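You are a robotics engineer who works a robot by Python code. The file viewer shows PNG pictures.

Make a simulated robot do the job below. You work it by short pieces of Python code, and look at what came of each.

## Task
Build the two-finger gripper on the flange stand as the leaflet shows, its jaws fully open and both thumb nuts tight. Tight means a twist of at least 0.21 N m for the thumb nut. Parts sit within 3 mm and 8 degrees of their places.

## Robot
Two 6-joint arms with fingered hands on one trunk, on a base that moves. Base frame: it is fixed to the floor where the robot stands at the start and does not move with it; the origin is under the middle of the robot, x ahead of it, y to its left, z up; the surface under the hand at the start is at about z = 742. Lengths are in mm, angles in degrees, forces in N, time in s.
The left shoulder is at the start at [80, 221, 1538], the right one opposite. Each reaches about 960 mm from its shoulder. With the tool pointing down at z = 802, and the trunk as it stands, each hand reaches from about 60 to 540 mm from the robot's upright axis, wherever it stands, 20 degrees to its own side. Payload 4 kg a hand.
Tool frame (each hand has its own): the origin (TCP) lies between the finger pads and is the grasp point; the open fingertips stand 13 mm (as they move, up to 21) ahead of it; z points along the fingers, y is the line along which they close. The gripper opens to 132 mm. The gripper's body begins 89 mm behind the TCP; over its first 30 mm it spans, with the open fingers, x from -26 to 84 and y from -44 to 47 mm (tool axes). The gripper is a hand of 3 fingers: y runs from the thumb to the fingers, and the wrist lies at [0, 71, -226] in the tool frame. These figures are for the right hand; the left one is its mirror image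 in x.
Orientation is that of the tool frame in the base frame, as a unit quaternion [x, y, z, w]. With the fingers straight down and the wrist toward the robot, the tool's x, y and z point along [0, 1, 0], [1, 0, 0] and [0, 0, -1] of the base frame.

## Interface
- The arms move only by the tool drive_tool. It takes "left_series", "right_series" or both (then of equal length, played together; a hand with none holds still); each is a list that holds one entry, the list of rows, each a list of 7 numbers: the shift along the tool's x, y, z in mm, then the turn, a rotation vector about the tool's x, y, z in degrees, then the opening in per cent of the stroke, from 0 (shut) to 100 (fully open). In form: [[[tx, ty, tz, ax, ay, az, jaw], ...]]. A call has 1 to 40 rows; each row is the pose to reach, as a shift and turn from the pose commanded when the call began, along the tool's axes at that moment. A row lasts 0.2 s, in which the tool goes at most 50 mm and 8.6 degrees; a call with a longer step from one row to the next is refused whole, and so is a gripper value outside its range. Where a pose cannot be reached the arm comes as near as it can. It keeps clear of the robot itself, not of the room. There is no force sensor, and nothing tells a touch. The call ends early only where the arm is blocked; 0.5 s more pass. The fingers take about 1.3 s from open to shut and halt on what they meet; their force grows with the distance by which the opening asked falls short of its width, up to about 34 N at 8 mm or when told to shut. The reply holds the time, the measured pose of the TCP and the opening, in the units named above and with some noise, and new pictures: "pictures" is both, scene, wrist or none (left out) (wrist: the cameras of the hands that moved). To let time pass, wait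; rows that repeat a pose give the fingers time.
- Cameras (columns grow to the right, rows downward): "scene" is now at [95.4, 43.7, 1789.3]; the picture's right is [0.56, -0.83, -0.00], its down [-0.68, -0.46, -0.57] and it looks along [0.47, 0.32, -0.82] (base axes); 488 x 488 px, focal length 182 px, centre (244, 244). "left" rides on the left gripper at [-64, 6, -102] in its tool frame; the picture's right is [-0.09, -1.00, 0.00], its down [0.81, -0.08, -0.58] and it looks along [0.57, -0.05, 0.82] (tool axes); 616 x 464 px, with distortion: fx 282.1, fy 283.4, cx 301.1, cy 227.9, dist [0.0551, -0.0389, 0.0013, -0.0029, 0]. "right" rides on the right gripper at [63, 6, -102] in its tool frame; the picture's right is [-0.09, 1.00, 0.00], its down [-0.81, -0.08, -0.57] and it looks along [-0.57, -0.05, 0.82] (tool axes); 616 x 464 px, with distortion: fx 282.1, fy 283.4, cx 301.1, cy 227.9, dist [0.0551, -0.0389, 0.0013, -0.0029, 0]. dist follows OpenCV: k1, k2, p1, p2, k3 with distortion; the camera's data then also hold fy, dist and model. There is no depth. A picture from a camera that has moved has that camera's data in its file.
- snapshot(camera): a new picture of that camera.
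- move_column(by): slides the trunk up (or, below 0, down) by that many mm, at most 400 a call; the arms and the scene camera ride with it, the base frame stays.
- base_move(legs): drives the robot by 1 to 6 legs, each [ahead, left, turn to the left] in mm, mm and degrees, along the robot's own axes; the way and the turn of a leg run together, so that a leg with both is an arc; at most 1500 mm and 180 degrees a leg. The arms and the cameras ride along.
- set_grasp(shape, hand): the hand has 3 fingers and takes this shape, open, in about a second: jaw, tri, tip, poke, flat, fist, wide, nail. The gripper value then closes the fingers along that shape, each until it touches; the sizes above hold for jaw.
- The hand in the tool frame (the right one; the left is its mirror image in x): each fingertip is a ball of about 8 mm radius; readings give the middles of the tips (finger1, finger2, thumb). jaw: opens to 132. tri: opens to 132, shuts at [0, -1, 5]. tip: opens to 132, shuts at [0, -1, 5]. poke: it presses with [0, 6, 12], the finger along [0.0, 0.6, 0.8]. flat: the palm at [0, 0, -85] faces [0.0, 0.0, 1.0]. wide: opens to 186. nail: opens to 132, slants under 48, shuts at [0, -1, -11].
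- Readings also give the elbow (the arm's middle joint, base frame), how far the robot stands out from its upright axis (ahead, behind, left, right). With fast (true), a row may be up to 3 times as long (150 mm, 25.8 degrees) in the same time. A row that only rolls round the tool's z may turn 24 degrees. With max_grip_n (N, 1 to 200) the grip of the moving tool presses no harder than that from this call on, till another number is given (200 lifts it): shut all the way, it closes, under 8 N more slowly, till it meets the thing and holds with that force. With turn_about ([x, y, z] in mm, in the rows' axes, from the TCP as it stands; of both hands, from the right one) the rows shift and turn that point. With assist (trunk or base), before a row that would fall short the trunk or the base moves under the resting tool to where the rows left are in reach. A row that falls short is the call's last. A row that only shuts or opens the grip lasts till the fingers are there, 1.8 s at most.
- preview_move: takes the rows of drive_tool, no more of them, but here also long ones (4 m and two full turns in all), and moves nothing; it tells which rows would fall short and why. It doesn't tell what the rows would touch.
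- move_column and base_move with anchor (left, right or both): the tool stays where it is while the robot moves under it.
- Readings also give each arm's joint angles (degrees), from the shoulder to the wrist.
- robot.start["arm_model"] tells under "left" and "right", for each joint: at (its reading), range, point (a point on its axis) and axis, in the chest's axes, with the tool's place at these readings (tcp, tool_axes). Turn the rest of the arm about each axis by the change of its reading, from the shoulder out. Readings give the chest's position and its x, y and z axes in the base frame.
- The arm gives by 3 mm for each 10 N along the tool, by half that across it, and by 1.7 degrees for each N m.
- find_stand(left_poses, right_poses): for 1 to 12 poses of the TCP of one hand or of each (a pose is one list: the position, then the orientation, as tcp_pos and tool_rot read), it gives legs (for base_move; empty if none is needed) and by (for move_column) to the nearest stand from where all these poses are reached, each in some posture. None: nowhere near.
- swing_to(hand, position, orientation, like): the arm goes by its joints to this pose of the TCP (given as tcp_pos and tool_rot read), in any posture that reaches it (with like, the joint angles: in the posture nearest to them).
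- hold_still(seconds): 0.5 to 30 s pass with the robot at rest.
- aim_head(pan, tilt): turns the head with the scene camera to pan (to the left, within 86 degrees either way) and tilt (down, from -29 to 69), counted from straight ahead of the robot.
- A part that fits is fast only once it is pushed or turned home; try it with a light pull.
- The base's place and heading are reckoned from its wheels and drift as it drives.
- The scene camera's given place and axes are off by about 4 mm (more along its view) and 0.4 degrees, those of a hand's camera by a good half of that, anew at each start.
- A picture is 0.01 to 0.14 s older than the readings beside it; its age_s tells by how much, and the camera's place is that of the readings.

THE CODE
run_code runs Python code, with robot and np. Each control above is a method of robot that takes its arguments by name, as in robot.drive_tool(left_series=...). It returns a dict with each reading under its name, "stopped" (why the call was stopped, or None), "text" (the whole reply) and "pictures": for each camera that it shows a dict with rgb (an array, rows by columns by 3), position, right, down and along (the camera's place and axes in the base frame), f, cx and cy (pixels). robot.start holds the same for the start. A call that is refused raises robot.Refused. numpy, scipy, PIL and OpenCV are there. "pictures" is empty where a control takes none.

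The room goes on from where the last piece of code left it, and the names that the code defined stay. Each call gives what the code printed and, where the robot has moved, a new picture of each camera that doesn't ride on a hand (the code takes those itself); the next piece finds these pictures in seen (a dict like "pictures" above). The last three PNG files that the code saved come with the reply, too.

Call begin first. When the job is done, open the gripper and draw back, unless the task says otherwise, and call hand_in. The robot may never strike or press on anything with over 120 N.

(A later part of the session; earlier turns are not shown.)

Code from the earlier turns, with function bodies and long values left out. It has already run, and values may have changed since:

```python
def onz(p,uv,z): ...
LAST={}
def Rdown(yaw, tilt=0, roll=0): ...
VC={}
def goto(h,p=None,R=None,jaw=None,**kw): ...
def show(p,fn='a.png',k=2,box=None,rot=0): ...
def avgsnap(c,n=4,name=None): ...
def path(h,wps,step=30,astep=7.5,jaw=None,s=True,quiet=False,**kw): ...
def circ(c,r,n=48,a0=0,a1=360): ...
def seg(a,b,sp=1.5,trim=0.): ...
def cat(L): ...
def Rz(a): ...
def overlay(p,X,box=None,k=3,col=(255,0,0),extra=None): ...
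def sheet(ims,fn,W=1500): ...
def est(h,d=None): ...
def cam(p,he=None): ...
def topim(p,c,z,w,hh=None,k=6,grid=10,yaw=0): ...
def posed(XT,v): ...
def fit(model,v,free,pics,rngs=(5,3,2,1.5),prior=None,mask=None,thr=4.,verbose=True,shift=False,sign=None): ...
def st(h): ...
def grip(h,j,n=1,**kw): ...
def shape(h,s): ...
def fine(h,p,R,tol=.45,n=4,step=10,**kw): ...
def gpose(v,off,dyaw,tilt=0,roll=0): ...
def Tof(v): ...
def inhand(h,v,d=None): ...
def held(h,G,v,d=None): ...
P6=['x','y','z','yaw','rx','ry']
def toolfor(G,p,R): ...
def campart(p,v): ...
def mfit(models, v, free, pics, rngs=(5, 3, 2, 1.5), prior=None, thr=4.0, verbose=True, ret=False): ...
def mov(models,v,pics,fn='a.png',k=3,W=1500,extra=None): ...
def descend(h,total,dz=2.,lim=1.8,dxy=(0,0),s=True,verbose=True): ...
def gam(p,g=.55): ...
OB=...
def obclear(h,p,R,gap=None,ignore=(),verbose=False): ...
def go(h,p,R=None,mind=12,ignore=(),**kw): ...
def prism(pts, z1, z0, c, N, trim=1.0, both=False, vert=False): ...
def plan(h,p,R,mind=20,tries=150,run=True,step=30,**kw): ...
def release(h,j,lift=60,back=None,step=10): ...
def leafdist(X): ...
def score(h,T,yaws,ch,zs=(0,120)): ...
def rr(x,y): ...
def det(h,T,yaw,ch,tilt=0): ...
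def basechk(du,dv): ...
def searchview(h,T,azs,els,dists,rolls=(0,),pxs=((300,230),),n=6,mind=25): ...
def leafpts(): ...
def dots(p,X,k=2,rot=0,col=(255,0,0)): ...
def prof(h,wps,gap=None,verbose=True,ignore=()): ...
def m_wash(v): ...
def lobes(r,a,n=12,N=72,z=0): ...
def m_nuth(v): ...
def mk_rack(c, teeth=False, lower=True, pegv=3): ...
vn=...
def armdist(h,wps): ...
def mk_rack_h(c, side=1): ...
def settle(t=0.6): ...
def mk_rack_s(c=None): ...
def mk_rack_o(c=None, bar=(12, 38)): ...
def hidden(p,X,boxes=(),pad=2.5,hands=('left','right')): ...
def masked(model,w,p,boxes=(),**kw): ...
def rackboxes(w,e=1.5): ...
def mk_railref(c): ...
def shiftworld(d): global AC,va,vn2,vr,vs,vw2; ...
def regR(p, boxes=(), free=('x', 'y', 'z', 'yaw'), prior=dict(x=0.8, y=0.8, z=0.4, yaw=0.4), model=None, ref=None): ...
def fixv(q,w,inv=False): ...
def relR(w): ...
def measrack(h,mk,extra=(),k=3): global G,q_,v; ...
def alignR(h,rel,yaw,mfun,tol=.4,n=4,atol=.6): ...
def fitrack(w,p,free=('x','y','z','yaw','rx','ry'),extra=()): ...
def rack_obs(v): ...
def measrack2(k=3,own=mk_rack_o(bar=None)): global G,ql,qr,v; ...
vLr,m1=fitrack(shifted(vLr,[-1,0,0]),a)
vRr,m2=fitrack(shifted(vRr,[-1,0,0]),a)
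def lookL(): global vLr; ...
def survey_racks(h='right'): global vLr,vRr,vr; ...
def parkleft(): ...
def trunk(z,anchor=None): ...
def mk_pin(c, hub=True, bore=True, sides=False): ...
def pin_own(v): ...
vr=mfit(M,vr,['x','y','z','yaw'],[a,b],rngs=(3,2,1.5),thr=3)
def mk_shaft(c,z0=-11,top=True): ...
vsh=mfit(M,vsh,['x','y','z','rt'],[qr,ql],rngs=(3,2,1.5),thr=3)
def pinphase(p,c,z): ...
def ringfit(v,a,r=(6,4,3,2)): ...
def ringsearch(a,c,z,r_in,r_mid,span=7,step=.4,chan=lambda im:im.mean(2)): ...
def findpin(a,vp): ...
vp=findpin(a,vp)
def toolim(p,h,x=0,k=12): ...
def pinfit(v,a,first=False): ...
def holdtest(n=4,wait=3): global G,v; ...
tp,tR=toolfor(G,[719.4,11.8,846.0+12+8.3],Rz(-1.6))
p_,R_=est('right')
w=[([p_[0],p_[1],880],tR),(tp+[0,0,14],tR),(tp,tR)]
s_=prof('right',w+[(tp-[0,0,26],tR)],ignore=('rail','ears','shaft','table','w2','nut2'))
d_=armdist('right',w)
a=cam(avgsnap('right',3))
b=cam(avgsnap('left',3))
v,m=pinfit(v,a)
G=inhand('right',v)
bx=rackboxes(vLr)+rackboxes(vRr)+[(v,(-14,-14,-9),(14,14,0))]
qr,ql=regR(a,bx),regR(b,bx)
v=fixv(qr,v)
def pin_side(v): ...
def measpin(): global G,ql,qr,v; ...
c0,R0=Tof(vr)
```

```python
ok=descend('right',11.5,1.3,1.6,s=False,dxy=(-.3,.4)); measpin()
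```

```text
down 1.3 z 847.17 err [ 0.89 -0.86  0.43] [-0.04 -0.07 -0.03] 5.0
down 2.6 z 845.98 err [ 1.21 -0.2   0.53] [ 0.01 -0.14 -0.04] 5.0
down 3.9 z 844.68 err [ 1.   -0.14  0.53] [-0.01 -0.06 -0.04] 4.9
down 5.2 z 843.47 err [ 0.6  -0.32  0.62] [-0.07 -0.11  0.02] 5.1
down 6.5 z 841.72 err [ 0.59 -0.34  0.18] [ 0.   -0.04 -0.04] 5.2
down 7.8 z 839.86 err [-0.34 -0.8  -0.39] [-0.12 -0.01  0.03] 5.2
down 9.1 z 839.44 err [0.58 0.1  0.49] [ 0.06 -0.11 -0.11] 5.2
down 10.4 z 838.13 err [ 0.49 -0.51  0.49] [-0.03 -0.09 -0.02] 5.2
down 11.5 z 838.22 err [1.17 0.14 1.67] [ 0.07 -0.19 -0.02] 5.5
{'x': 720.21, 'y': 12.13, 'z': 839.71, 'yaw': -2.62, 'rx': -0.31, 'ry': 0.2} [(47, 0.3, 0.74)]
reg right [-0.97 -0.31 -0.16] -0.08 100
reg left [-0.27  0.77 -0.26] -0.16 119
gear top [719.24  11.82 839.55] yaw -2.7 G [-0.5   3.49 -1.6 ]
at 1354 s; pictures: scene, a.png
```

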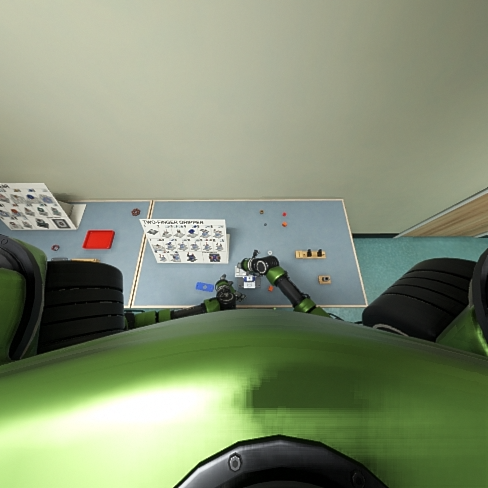

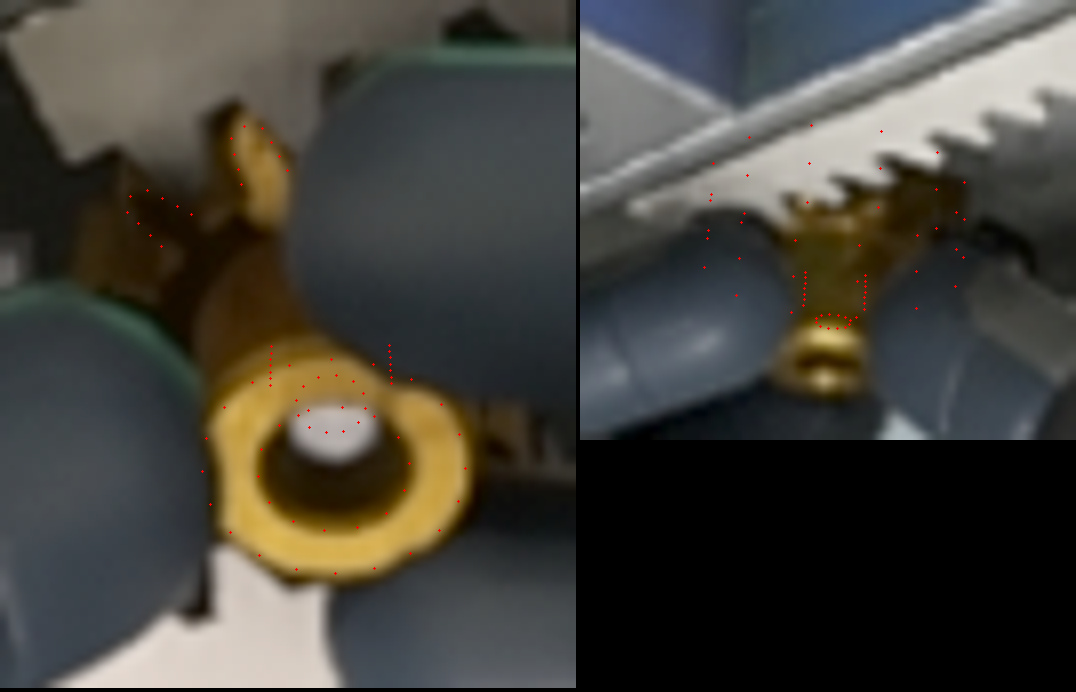

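```python
release('right',14,45,back=1.7); shape('right','jaw'); go('right',[735,15,915],Rdown(270)); settle(.6)
a=survey_racks(); vp=findpin(a,dict(vp,x=719.5,y=11.8,z=838.9)); print(relR(vp))
topim(gam(a,1.),Tof(vr)[0],839.,30,28,k=14,grid=5,yaw=vr['yaw']).save('a.png'); show(a,'c.png',2)
```

```text
right p [720.75  14.76 882.97] err [ 0.15 -0.45 -0.27] [-0.06 -0.07 -0.04] gap 18.5 q [-35 -20   0 102  31 -51 128]
right p [736.24  14.59 916.35] err [ 1.24 -0.41  1.35] [ 0.03 -0.3  -0.03] gap 131.4 q [-30 -16   0 105  36 -70 113]
{'x': 719.07, 'y': 11.44, 'z': 840.3, 'yaw': 0.33} [(139, 0.36, 0.73), (129, 0.36, 0.69)]
reg right [-0.04 -0.16  0.  ] -0.04 142
rack rel [ 0.64 61.45  0.76] yaw -90.08 rx 0.23 ry -0.16
rack rel [  0.04 -61.2    0.61] yaw 89.84 rx -0.16 ry -0.29
{'x': 719.36, 'y': 11.04, 'z': 838.9, 'yaw': -1.8} [(94, 0.25, 0.85)]
[ 0.28 -0.39 -1.4 ]
at 1363 s; pictures: scene, b.png, a.png, c.png
```

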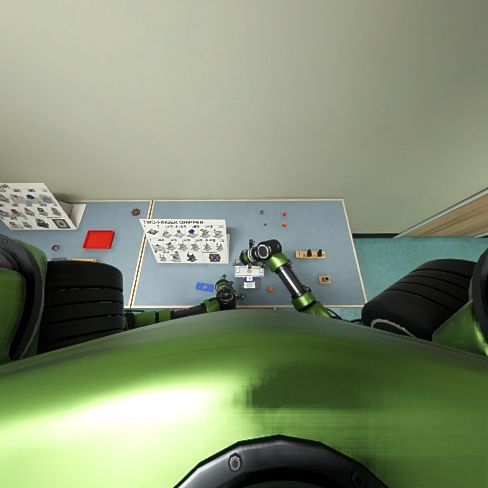

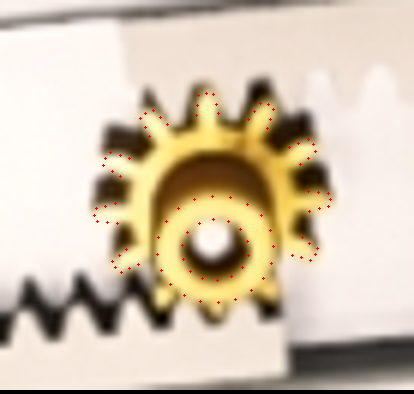

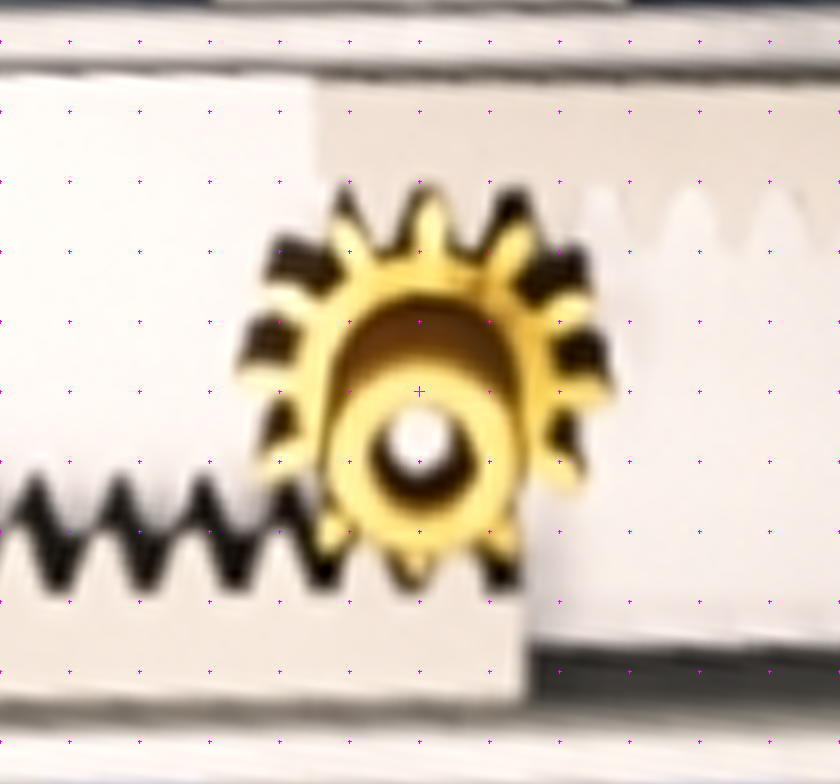

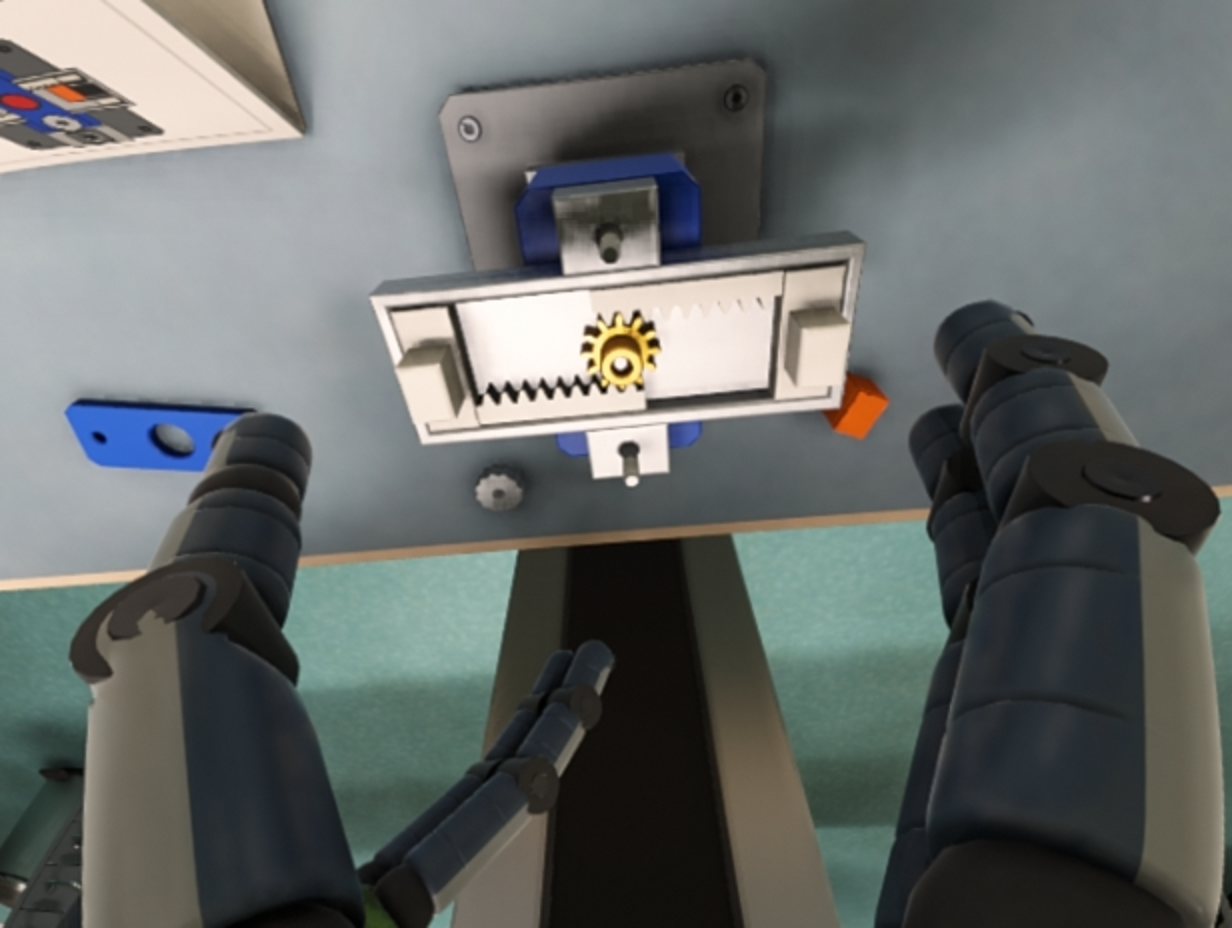

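```python
OB['shaft']=(712,727,4,19,850)
go('right',[800,-170,940],Rdown(250))
go('left',est('left')[0]+[0,20,40]); CV=[]
for P,yw in (([670,250,860],250),([665,252,830],300),([660,252,810],345)):
    try:
        plan('left',P,Rdown(yw),quiet=True); settle(.6); CV.append(cam(avgsnap('left',3))); st('left')
    except RuntimeError as e: print(e)
sheet([topim(gam(p,.8),(655,252),746,62,35,k=6) for p in CV],'a.png',1500)
```

```text
right p [ 798.97 -170.08  938.31] err [-1.03 -0.08 -1.69] [ 0.29  0.22 -0.09] gap 131.4 q [  9 -15   0 108  40 -85 100]
left p [634.58 112.71 902.32] err [-0.89  1.19  0.62] [-0.04  0.03 -0.03] gap 131.0 q [-72 -37   0 113 -43 -81 -51]
left p [668.31 248.63 860.23] err [-1.69 -1.37  0.23] [ 0.19 -0.05  0.07] gap 131.0 q [-24 -31   0 105 -41 -81 -76]
left p [666.01 252.95 830.38] err [1.01 0.95 0.38] [0.14 0.09 0.1 ] gap 131.0 q [ -15  -22    0   94  -28 -102  -43]
left p [660.55 251.69 809.55] err [ 0.55 -0.31 -0.45] [ 0.16 -0.17 -0.11] gap 131.0 q [  -4  -18    0   87   -8 -109  -11]
at 1372 s; pictures: scene, a.png
```

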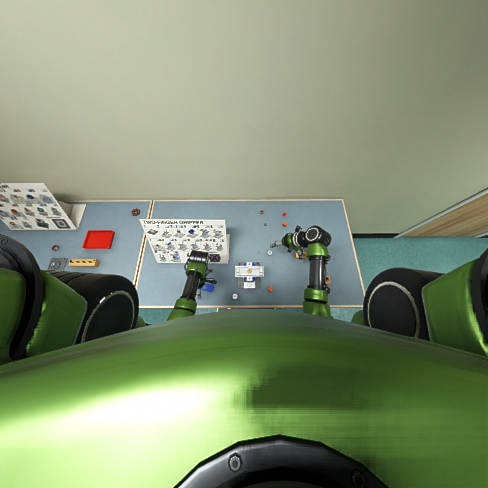

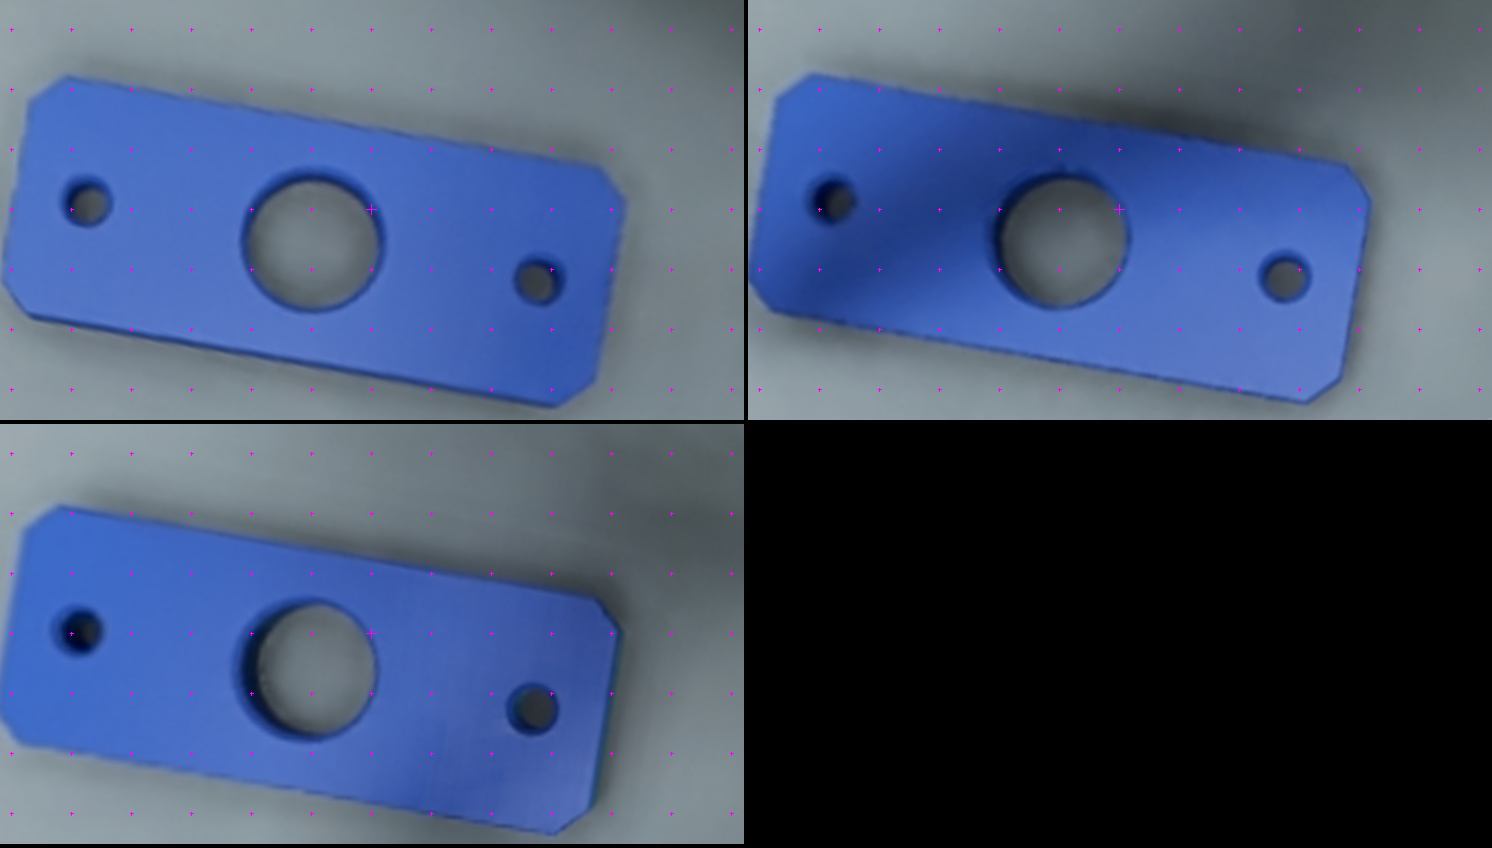

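```python
def covpts(v): a,b,c=v['a'],v['b'],v['c']; return [(a,-b+c),(a,b-c),(a-c,b),(-a+c,b),(-a,b-c),(-a,-b+c),(-a+c,-b),(a-c,-b)]
def mk_cover(c,both=False,holes=True,N=(8,2,20,2,8,2,20,2)):
    def m(v):
        o=[prism(covpts(v),0,-v['H'],c,N,1.5,both=both)]
        if holes: o+=[circ([38,0,0],v['hr'],10),circ([-38,0,0],v['hr'],10),circ([0,0,0],v['cr'],24)]
        return cat(o)
    return m
vc=dict(x=649.5,y=262,z=746.3,yaw=79.7,rx=0,ry=0,a=50,b=20,c=5,H=5,hr=4.2,cr=11.9)
M=[mk_cover(campart(p,vc)) for p in CV]; vc=mfit(M,vc,['x','y','z','yaw'],CV,rngs=(4,3,2),thr=3); vc=mfit(M,vc,['x','y','z','yaw','a','b','H','hr','cr'],CV,rngs=(2,1.5),thr=3); mov(M,vc,CV,k=4,W=1800)
```

```text
{'x': 649.29, 'y': 261.84, 'z': 748.22, 'yaw': 80.3} [(108, 0.18, 0.86), (108, 0.75, 0.36), (107, 0.48, 0.61)]
{'x': 649.26, 'y': 261.72, 'z': 748.52, 'yaw': 80.41, 'a': 49.78, 'b': 20.0, 'H': 5.38, 'hr': 3.97, 'cr': 11.8} [(108, 0.28, 0.81), (108, 0.63, 0.45), (104, 0.39, 0.62)]
at 1372 s; pictures: a.png
```

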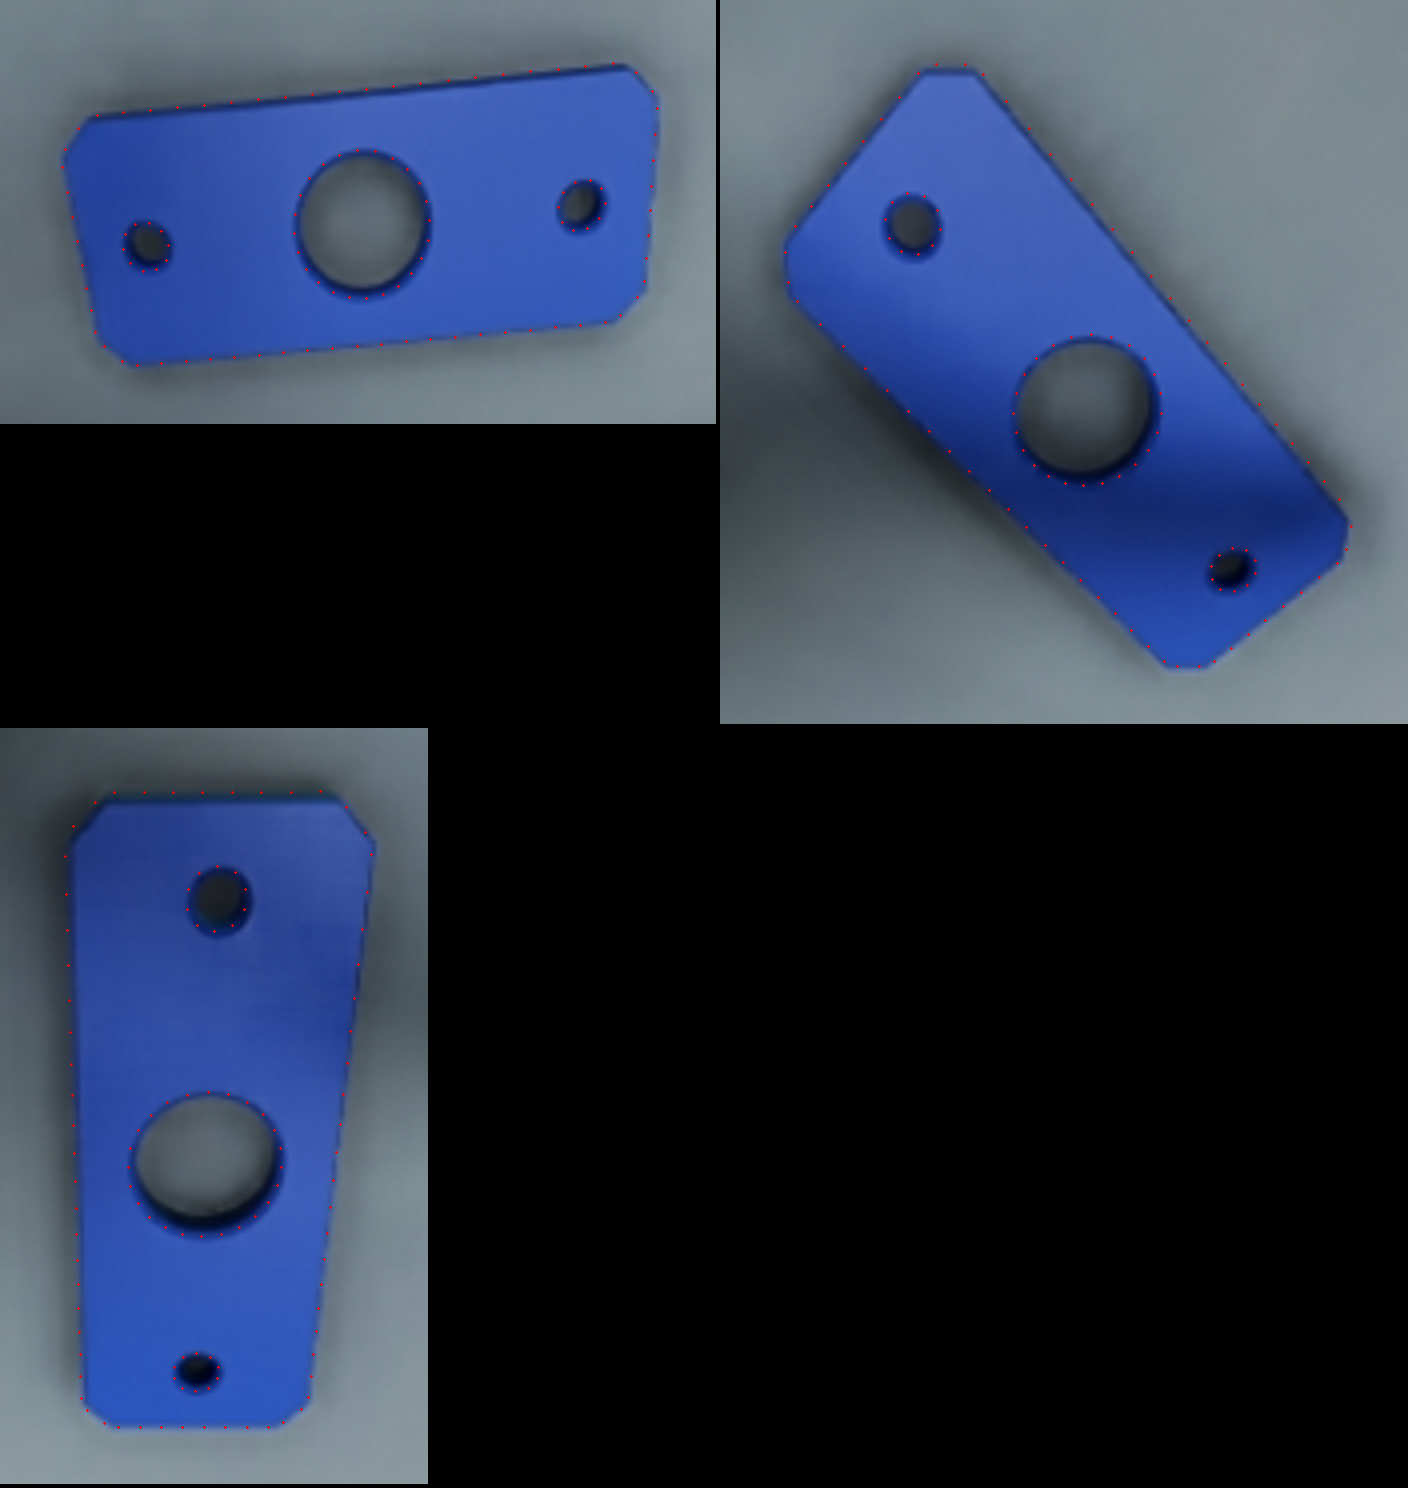

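```python
vc.update(H=6.0,hr=4.1,cr=11.9,a=49.9)
b=CV[-1]; M=[mk_cover(campart(b,vc))]; vc=mfit(M,vc,['x','y','z','yaw'],[b],rngs=(2,1.5),prior=dict(z=1),thr=3)
go('left',[vc['x'],vc['y'],795],Rdown(vc['yaw']+270)); shape('left','nail'); grip('left',35.5); settle(.6); print(LAST['left_finger_gap'],LAST['left_fingertips'])
P,R=gpose(vc,[0,1.2,6],270); go('left',P+[0,0,10],R,ignore=('table',),step=10); fine('left',P,R,n=3)
b=cam(avgsnap('left',3)); m=masked(mk_cover(campart(b,vc)),vc,b,pad=1); w_=mfit([m],vc,['x','y','z','yaw'],[b],rngs=(3,2,1.5),prior=dict(z=1),thr=3); print(inhand('left',w_)[0])
goto('left',P-[0,0,7],R,s=False,step=4,quiet=True); ok=descend('left',9,1.2,1.2,s=False); zc=est('left')[0][2]
b=cam(avgsnap('left',3)); m=masked(mk_cover(campart(b,vc)),w_,b,pad=1); w_=mfit([m],w_,['x','y','z','yaw'],[b],rngs=(3,2,1.5),prior=dict(z=1),thr=3); print(inhand('left',w_)[0],LAST['left_fingertips'])
overlay(gam(b,.8),posed(m(w_),w_)[0],k=4).save('a.png')
```

```text
{'x': 648.88, 'y': 262.03, 'z': 747.9, 'yaw': 80.14} [(106, 0.25, 0.76)]
left p [649.3  261.63 794.53] err [ 0.41 -0.4  -0.47] [-0.26 -0.17  0.05] gap 131.0 q [   1  -18    0   85   -7 -106  -10]
47.5 [[-11.7, 32.1, -11.5], [12.5, 30.8, -11.6], [0.0, -32.4, -12.0]]
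left p [647.91 262.8  765.18] err [0.21 0.56 1.28] [-0.24 -0.06 -0.02] gap 47.5 q [   1  -16    0   77   -7 -101  -10]
left at [647.09 262.38 754.46] err [-0.61  0.15  0.56] [-0.26  0.02 -0.04] tries 3
{'x': 649.34, 'y': 262.59, 'z': 747.54, 'yaw': 79.89} [(103, 0.3, 0.76)]
[0.62 2.18 6.92]
down 1.2 z 746.34 err [ 0.45 -0.1   0.63] [-0.31  0.    0.01] 47.5
down 2.4 z 744.83 err [0.01 0.01 0.33] [-0.26 -0.01  0.06] 47.5
down 3.6 z 743.81 err [-0.09 -0.01  0.5 ] [-0.28 -0.    0.04] 47.5
down 4.8 z 742.23 err [ 0.08 -0.05  0.13] [-0.3  -0.    0.01] 47.5
down 6.0 z 741.88 err [-0.69 -0.06  0.98] [-0.3   0.1   0.01] 47.5
down 7.2 z 740.28 err [-0.76  0.04  0.58] [-0.26 -0.01  0.05] 47.5
down 8.4 z 740.19 err [-1.8   0.36  1.69] [-0.16  0.28  0.01] 46.9
{'x': 648.87, 'y': 262.78, 'z': 747.49, 'yaw': 80.11} [(95, 0.26, 0.82)]
[ 0.67  2.86 -7.32] [[-11.7, 32.1, -11.5], [12.5, 30.8, -11.6], [0.3, -32.0, -11.8]]
at 1391 s; pictures: scene, a.png
```

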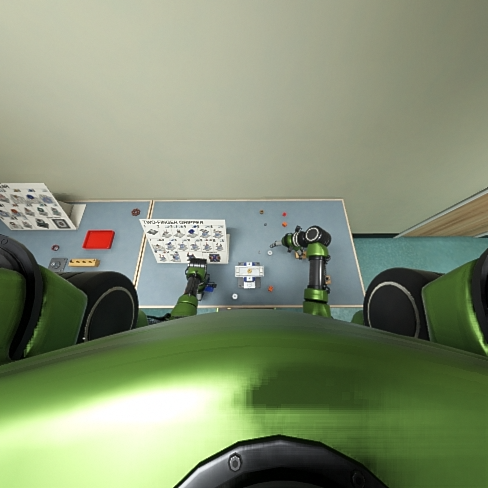

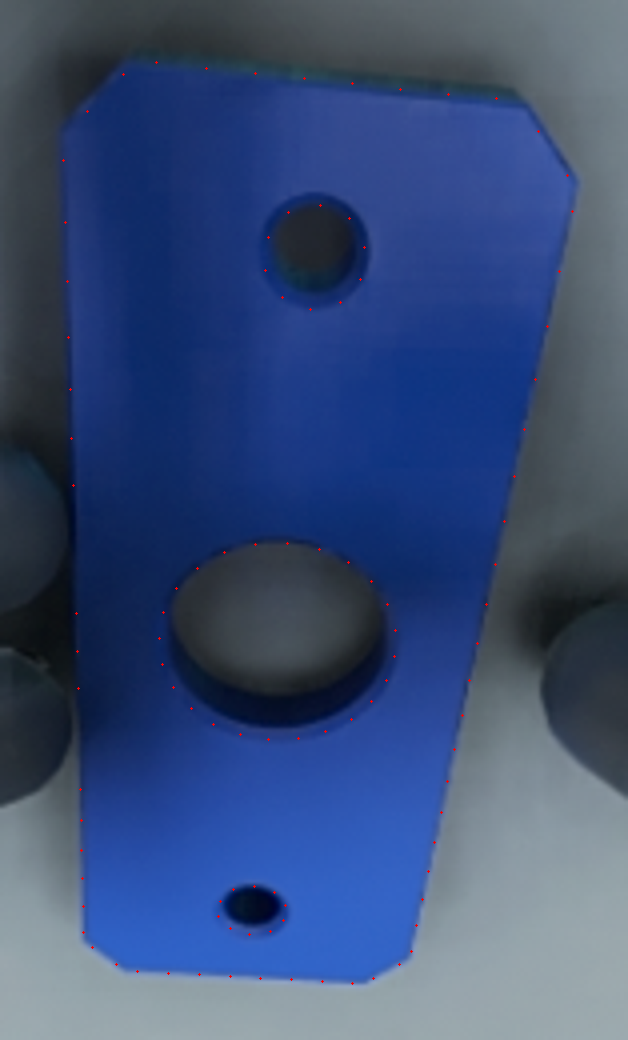

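```python
P,R=gpose(w_,[0,-1.5,0],270); P[2]=742.8; fine('left',P,R,n=5,tol=.45)
print(grip('left',0,max_grip_n=8)); settle(.6); st('left')
b=cam(avgsnap('left',3)); m=masked(mk_cover(campart(b,w_)),w_,b,pad=1); v=mfit([m],w_,P6,[b],rngs=(4,3,2,1.5),prior=dict(z=1,rx=3,ry=3),thr=3); G=inhand('left',v); print(G[0])
p_,R_=VC['left']; goto('left',p_+[0,0,5],R_,s=False,step=2.5); settle(.6)
def holdtest2(h,mk,n=4,wait=3,k=3,prior=dict(z=1,rx=4,ry=4),shake=8,pad=1):
    global v,G; out=[]
    for i in range(n):
        a=cam(avgsnap(h,3)); v=held(h,G,v); m=masked(mk(campart(a,v)),v,a,pad=pad)
        v=mfit([m],v,P6,[a],rngs=(5,3,2,1.5),prior=prior,thr=3); G=inhand(h,v); print('   ',G[0],LAST[h+'_finger_gap'],LAST[h+'_fingertips'])
        if i in (0,n-1): out.append(overlay(gam(a,.8),posed(m(v),v)[0],k=k))
        if i<n-1:
            p_,R_=VC[h]; path(h,[(p_+[0,d*shake,0],R_) for d in (1,-1,1,-1,0)],s=False,step=2*shake,quiet=True); settle(wait)
    sheet(out,'a.png',1900)
holdtest2('left',mk_cover,5,4)
```

```text
left at [650.26 261.6  743.55] err [-0.08 -0.92  0.75] [ 0.26 -0.03  0.43] tries 5
(32.2, array([[-11.2,  24. , -11. ],
       [ 11.4,  23.2, -11.6],
       [  0.4, -22.8, -13.5]]))
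left p [650.94 261.49 744.55] err [ 0.6  -1.03  1.75] [ 0.28 -0.03  0.45] gap 31.7 q [  0 -13   0  71  -7 -97  -8]
{'x': 650.06, 'y': 262.38, 'z': 747.52, 'yaw': 80.19, 'rx': -0.26, 'ry': 0.13} [(87, 0.19, 0.78)]
[ 0.74 -1.01 -2.96]
left p [649.8  262.61 747.79] err [-0.54  0.09 -0.01] [ 0.28 -0.    0.37] gap 30.4 q [  1 -14   0  72  -7 -98  -9]
{'x': 649.07, 'y': 263.15, 'z': 750.22, 'yaw': 80.2, 'rx': -0.94, 'ry': 0.06} [(88, 0.27, 0.75)]
    [ 0.73 -1.7  -2.1 ] 30.3 [[-11.1, 22.5, -11.1], [11.8, 22.9, -11.7], [-0.2, -22.3, -12.8]]
{'x': 649.43, 'y': 262.42, 'z': 749.57, 'yaw': 80.19, 'rx': -1.13, 'ry': -0.11} [(89, 0.27, 0.75)]
    [ 0.73 -1.77 -2.03] 30.2 [[-11.1, 22.5, -11.1], [11.8, 22.9, -11.7], [-0.2, -22.3, -12.8]]
{'x': 648.07, 'y': 262.89, 'z': 750.03, 'yaw': 80.26, 'rx': -0.34, 'ry': -0.03} [(87, 0.19, 0.8)]
    [ 0.65 -1.33 -2.17] 30.2 [[-12.4, 24.3, -10.6], [11.5, 24.0, -10.1], [0.4, -22.5, -12.4]]
{'x': 649.84, 'y': 262.89, 'z': 750.81, 'yaw': 80.25, 'rx': -0.42, 'ry': -0.02} [(86, 0.19, 0.78)]
    [ 0.62 -1.32 -2.22] 30.2 [[-12.4, 24.3, -10.6], [11.5, 24.0, -10.1], [0.4, -22.5, -12.4]]
{'x': 648.54, 'y': 263.06, 'z': 749.96, 'yaw': 80.18, 'rx': -1.41, 'ry': 0.46} [(86, 0.23, 0.84)]
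    [ 0.7  -1.89 -1.71] 29.3 [[-11.3, 23.5, -11.0], [11.6, 23.2, -11.4], [-0.3, -23.0, -12.4]]
at 1422 s; pictures: scene, a.png
```

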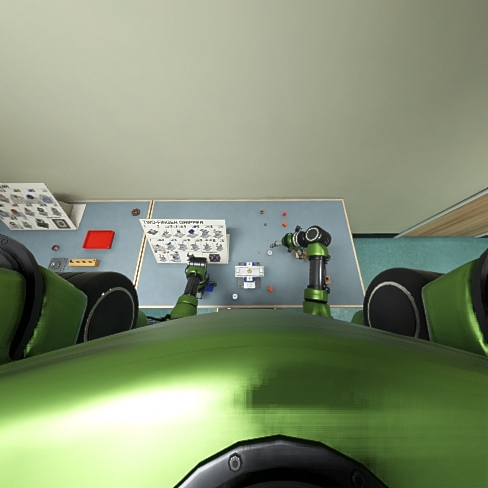

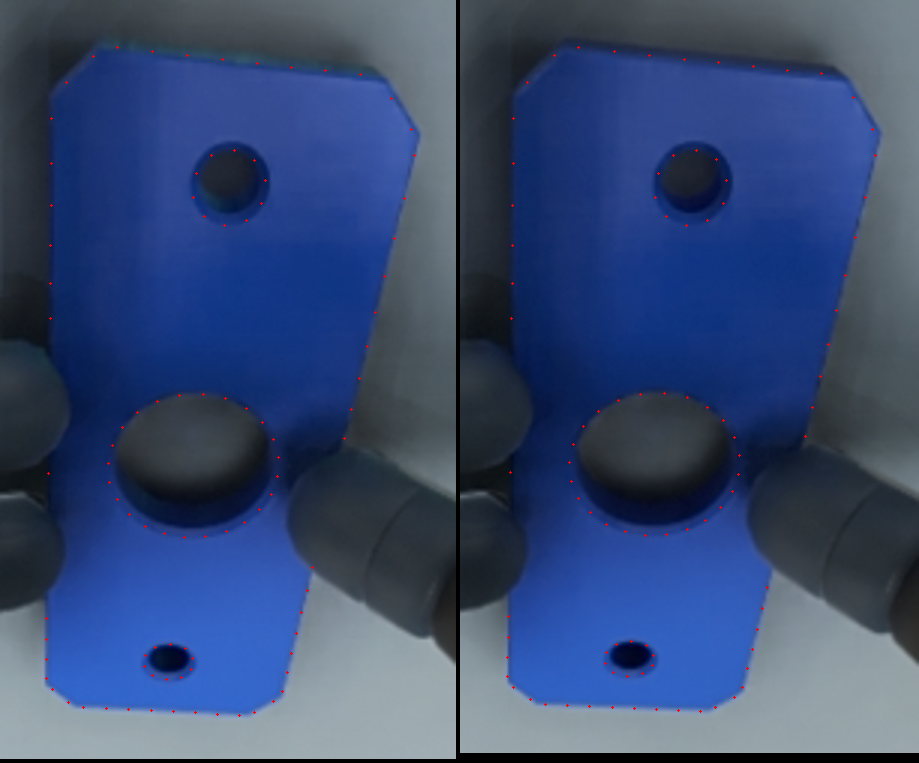

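```python
q=ql; X=onz(q,(262,38),751.5); print(X)
x,y=ringsearch(q,X,751.5,2.,7.,span=8,step=.8); vn1=dict(vn,x=x,y=y,z=751.5); vn1=fit(m_nuth,vn1,['x','y'],[q],rngs=(3,2)); overlay(gam(q,.8),posed(cat([m_nuth(vn1),circ([0,0,0],13.5,24)]),vn1)[0],k=5).save('a.png')
tp,tR=toolfor(G,[vn1['x'],vn1['y'],751.4+6.2+4],Rz(84)); p_,R_=est('left')
w=[([p_[0],p_[1],752],R_),([612,200,752],tR),([tp[0],tp[1]+90,tp[2]],tR),(tp,tR)]
print(tp,prof('left',w,ignore=('table',))); print(obclear('left',tp,tR,60,ignore=('table',),verbose=True))
```

```text
[597.91  87.64 751.5 ]
{'x': 599.33, 'y': 90.4} n 20 med 0.31 inl 1.0
margin 15.7 leaflet 82 obst 4 j6 96 q [-43. -11.   0.  71.  23. -96.  32.]
[601.1   89.54 759.83] 62.83728856772319
{'plate': 23.2, 'stand': -3.0, 'housing': 22.7, 'rail': 19.7}
(np.float64(-3.023079585757894), 'stand')
at 1422 s; pictures: a.png
```

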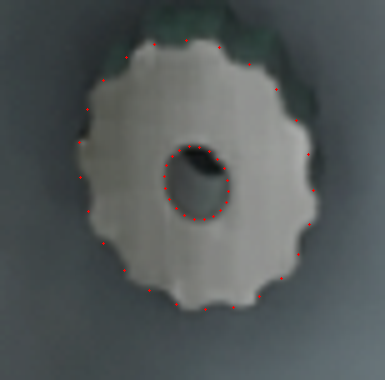

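```python
tp,tR=toolfor(G,[vn1['x'],vn1['y'],751.4+6.2+4],Rz(105)); p_,R_=est('left')
w=[([p_[0],p_[1],750],R_),([612,200,750],tR),([tp[0],tp[1]+85,tp[2]],tR),(tp,tR)]
s_=prof('left',w,ignore=('table',)); print(obclear('left',tp,tR,52,ignore=('table',),verbose=True))
assert s_>15
path('left',w[:3],step=8,astep=3); settle(.5); holdtest2('left',mk_cover,1); assert LAST['left_finger_gap']>25
tp,tR=toolfor(G,[vn1['x'],vn1['y'],751.4+6.2+4],Rz(105)); path('left',[(tp,tR)],step=8,astep=3); settle(.5); holdtest2('left',mk_cover,1,k=4)
a=cam(avgsnap('left',3)); dots(gam(a,.8),posed(cat([m_nuth(vn1)]),vn1)[0],k=2).crop((400,200,850,650)).resize((900,900)).save('b.png')
```

```text
margin 16.3 leaflet 81 obst 9 j6 89 q [-38. -13.   0.  74.  32. -89.  44.]
{'stand': 7.0, 'rail': 21.0}
(np.float64(7.00921704689414), 'stand')
left p [601.51 175.36 759.59] err [ 0.22  0.13 -0.24] [-0.2  -0.26 -0.25] gap 29.2 q [-17 -20   0  78  20 -95  28]
{'x': 600.52, 'y': 174.74, 'z': 761.57, 'yaw': 104.6, 'rx': 0.82, 'ry': -0.06} [(91, 0.32, 0.73)]
    [-0.24 -0.88 -2.44] 29.2 [[-12.6, 24.1, -9.8], [11.9, 24.5, -10.3], [-0.1, -22.3, -13.1]]
left p [599.54  92.21 759.33] err [-0.55  1.34  0.18] [0.31 0.3  0.19] gap 28.9 q [-39 -15   0  75  32 -88  45]
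{'x': 598.73, 'y': 91.6, 'z': 761.61, 'yaw': 105.14, 'rx': 0.44, 'ry': -0.35} [(80, 0.21, 0.74)]
    [-0.28 -0.95 -2.27] 28.9 [[-12.6, 24.1, -9.8], [11.9, 24.5, -10.3], [-0.1, -22.3, -13.1]]
at 1429 s; pictures: scene, a.png, b.png
```

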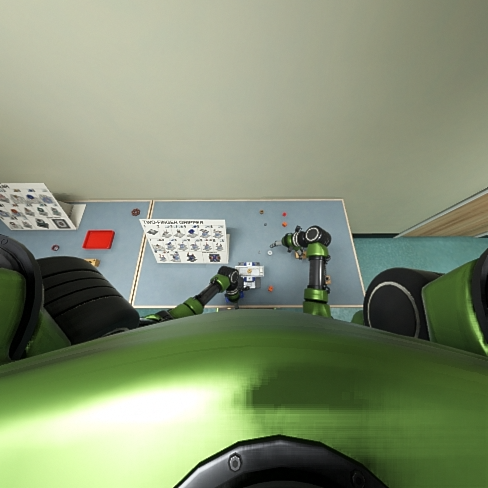

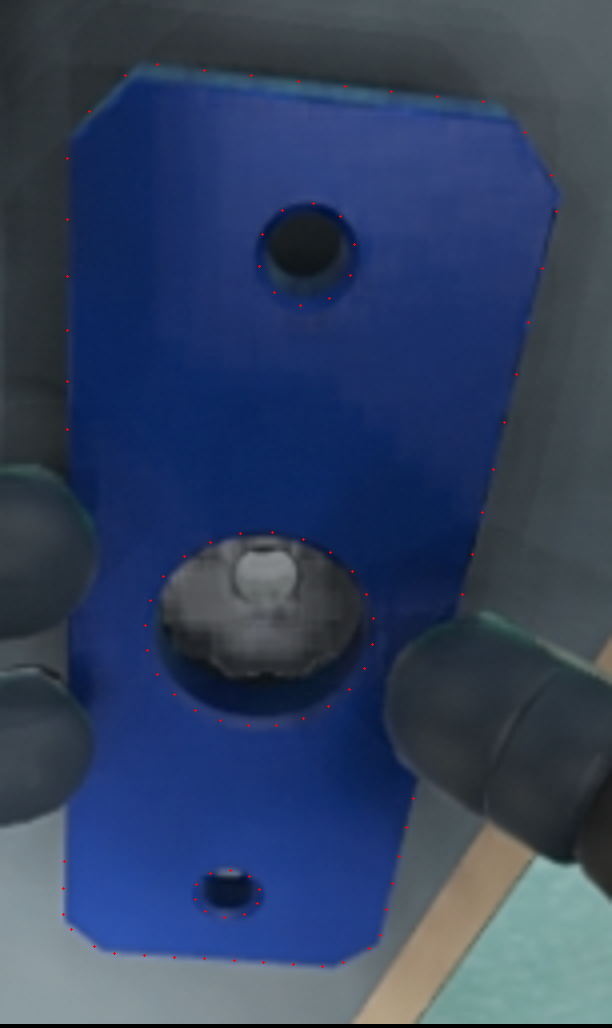

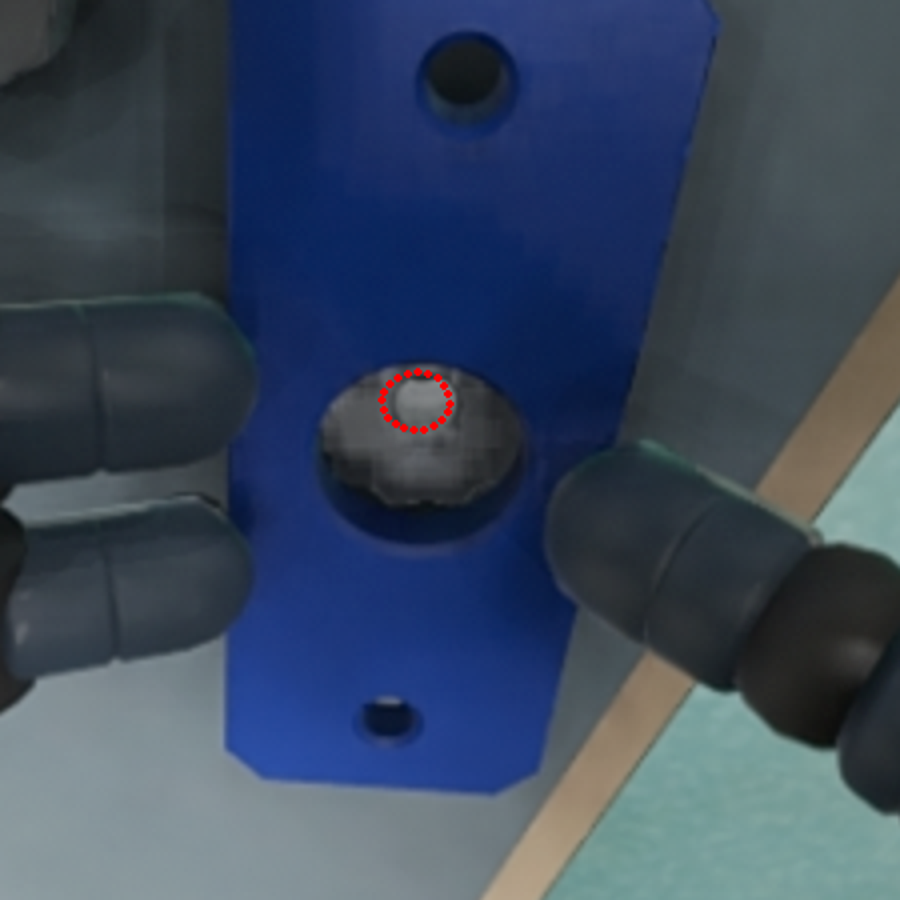

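```python
ok=descend('left',4.5,1.5,1.0,dxy=(0,-.8)); vc=held('left',G,v); release('left',35.5,30,back=0); shape('left','jaw'); grip('left',38); settle(.5)
b=cam(avgsnap('left',3)); vc.update(z=757.6,rx=0,ry=0); m=masked(mk_cover(campart(b,vc)),vc,b,pad=1); vc=mfit([m],vc,P6,[b],rngs=(4,3,2,1.5),prior=dict(z=1,rx=3,ry=3),thr=3)
overlay(gam(b,.8),posed(m(vc),vc)[0],k=4).save('a.png')
P,R=gpose(vc,[0,.5,-3.1+4.6],270,-1); print(P,obclear('left',P,R,ignore=('table',),verbose=True),LAST['left_fingertips'])
```

```text
down 1.5 z 758.12 err [ 0.61 -0.51  0.28] [-0.07  0.03 -0.04] 28.9
down 3.0 z 757.53 err [ 0.37 -0.48  1.2 ] [-0.01 -0.04  0.03] 28.9
left p [600.56  90.89 786.55] err [ 1.03 -0.46  0.22] [-0.08  0.    0.1 ] gap 47.1 q [-39 -17   0  82  32 -92  48]
{'x': 599.17, 'y': 90.0, 'z': 758.95, 'yaw': 105.19, 'rx': 0.09, 'ry': -1.26} [(107, 0.3, 0.7)]
{'stand': 8.3}
[598.69  89.87 760.45] (np.float64(8.310757857799082), 'stand') [[-12.1, 33.0, 4.9], [12.1, 33.2, 4.8], [0.8, -33.5, 3.8]]
at 1439 s; pictures: scene, a.png
```

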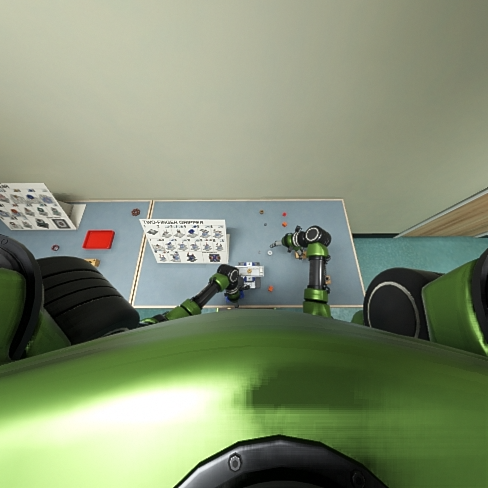

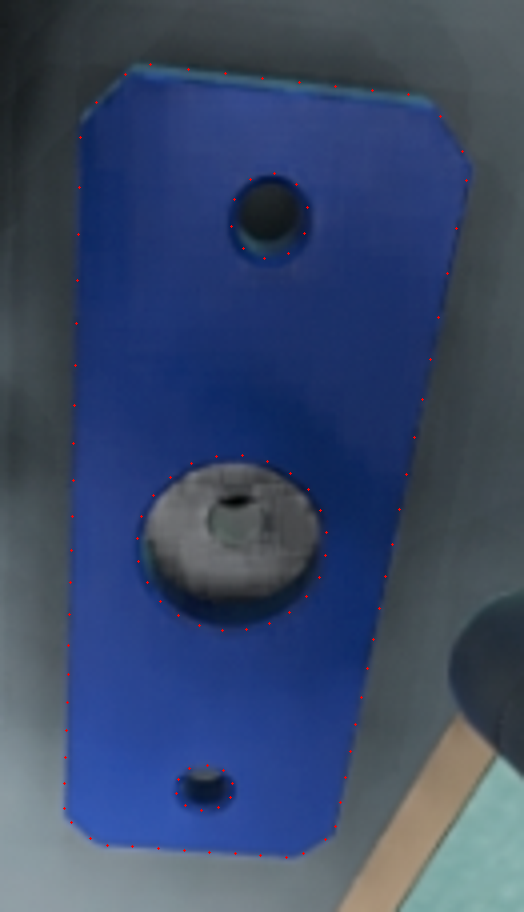

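```python
P[2]=760.4; goto('left',P+[0,0,10],R,step=8,quiet=True); fine('left',P,R,n=4,tol=.5)
print(grip('left',0,max_grip_n=10)); settle(.6); st('left')
G=inhand('left',vc); v=dict(vc); holdtest2('left',mk_cover,1)
p_,R_=VC['left']; goto('left',p_+[0,0,5],R_,s=False,step=2.5); settle(.6)
holdtest2('left',mk_cover,4,4,shake=6)
```

```text
left at [597.92  91.34 760.35] err [-0.77  1.47 -0.05] [ 0.3   0.07 -0.03] tries 4
(36.7, array([[-12.1,  26.2,   4.8],
       [ 11.5,  26.7,   5.3],
       [  0.1, -25.9,   3.1]]))
left p [597.92  91.34 760.35] err [-0.77  1.47 -0.05] [ 0.3   0.07 -0.03] gap 36.6 q [-40 -16   0  76  31 -86  46]
{'x': 598.94, 'y': 90.41, 'z': 759.59, 'yaw': 105.32, 'rx': 1.56, 'ry': -1.01} [(102, 0.33, 0.66)]
    [-1.17  0.73  0.77] 36.6 [[-12.1, 26.2, 4.8], [11.5, 26.7, 5.3], [0.1, -25.9, 3.1]]
left p [598.41  90.18 765.64] err [-0.28  0.31  0.24] [ 0.27 -0.03 -0.08] gap 36.6 q [-41 -16   0  78  31 -87  47]
{'x': 598.43, 'y': 90.1, 'z': 764.82, 'yaw': 105.29, 'rx': 1.51, 'ry': -0.78} [(102, 0.27, 0.67)]
    [-1.2   0.74  0.51] 36.6 [[-12.1, 26.2, 4.8], [11.5, 26.7, 5.3], [0.1, -25.9, 3.1]]
{'x': 598.46, 'y': 89.59, 'z': 764.84, 'yaw': 105.27, 'rx': 0.49, 'ry': 0.7} [(98, 0.3, 0.66)]
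    [-1.1  -0.04  0.36] 36.6 [[-12.9, 26.0, 5.2], [12.4, 26.0, 5.3], [0.5, -26.3, 3.8]]
{'x': 597.56, 'y': 89.64, 'z': 765.1, 'yaw': 105.33, 'rx': -0.04, 'ry': -0.71} [(99, 0.24, 0.69)]
    [-1.26 -0.21  0.22] 36.9 [[-12.9, 26.0, 5.2], [12.4, 26.0, 5.3], [0.5, -26.3, 3.8]]
{'x': 598.16, 'y': 89.52, 'z': 764.46, 'yaw': 105.38, 'rx': 0.03, 'ry': -0.68} [(98, 0.24, 0.69)]
    [-1.27 -0.19  0.23] 36.9 [[-12.9, 26.0, 5.2], [12.4, 26.0, 5.3], [0.5, -26.3, 3.8]]
at 1465 s; pictures: scene, a.png
```

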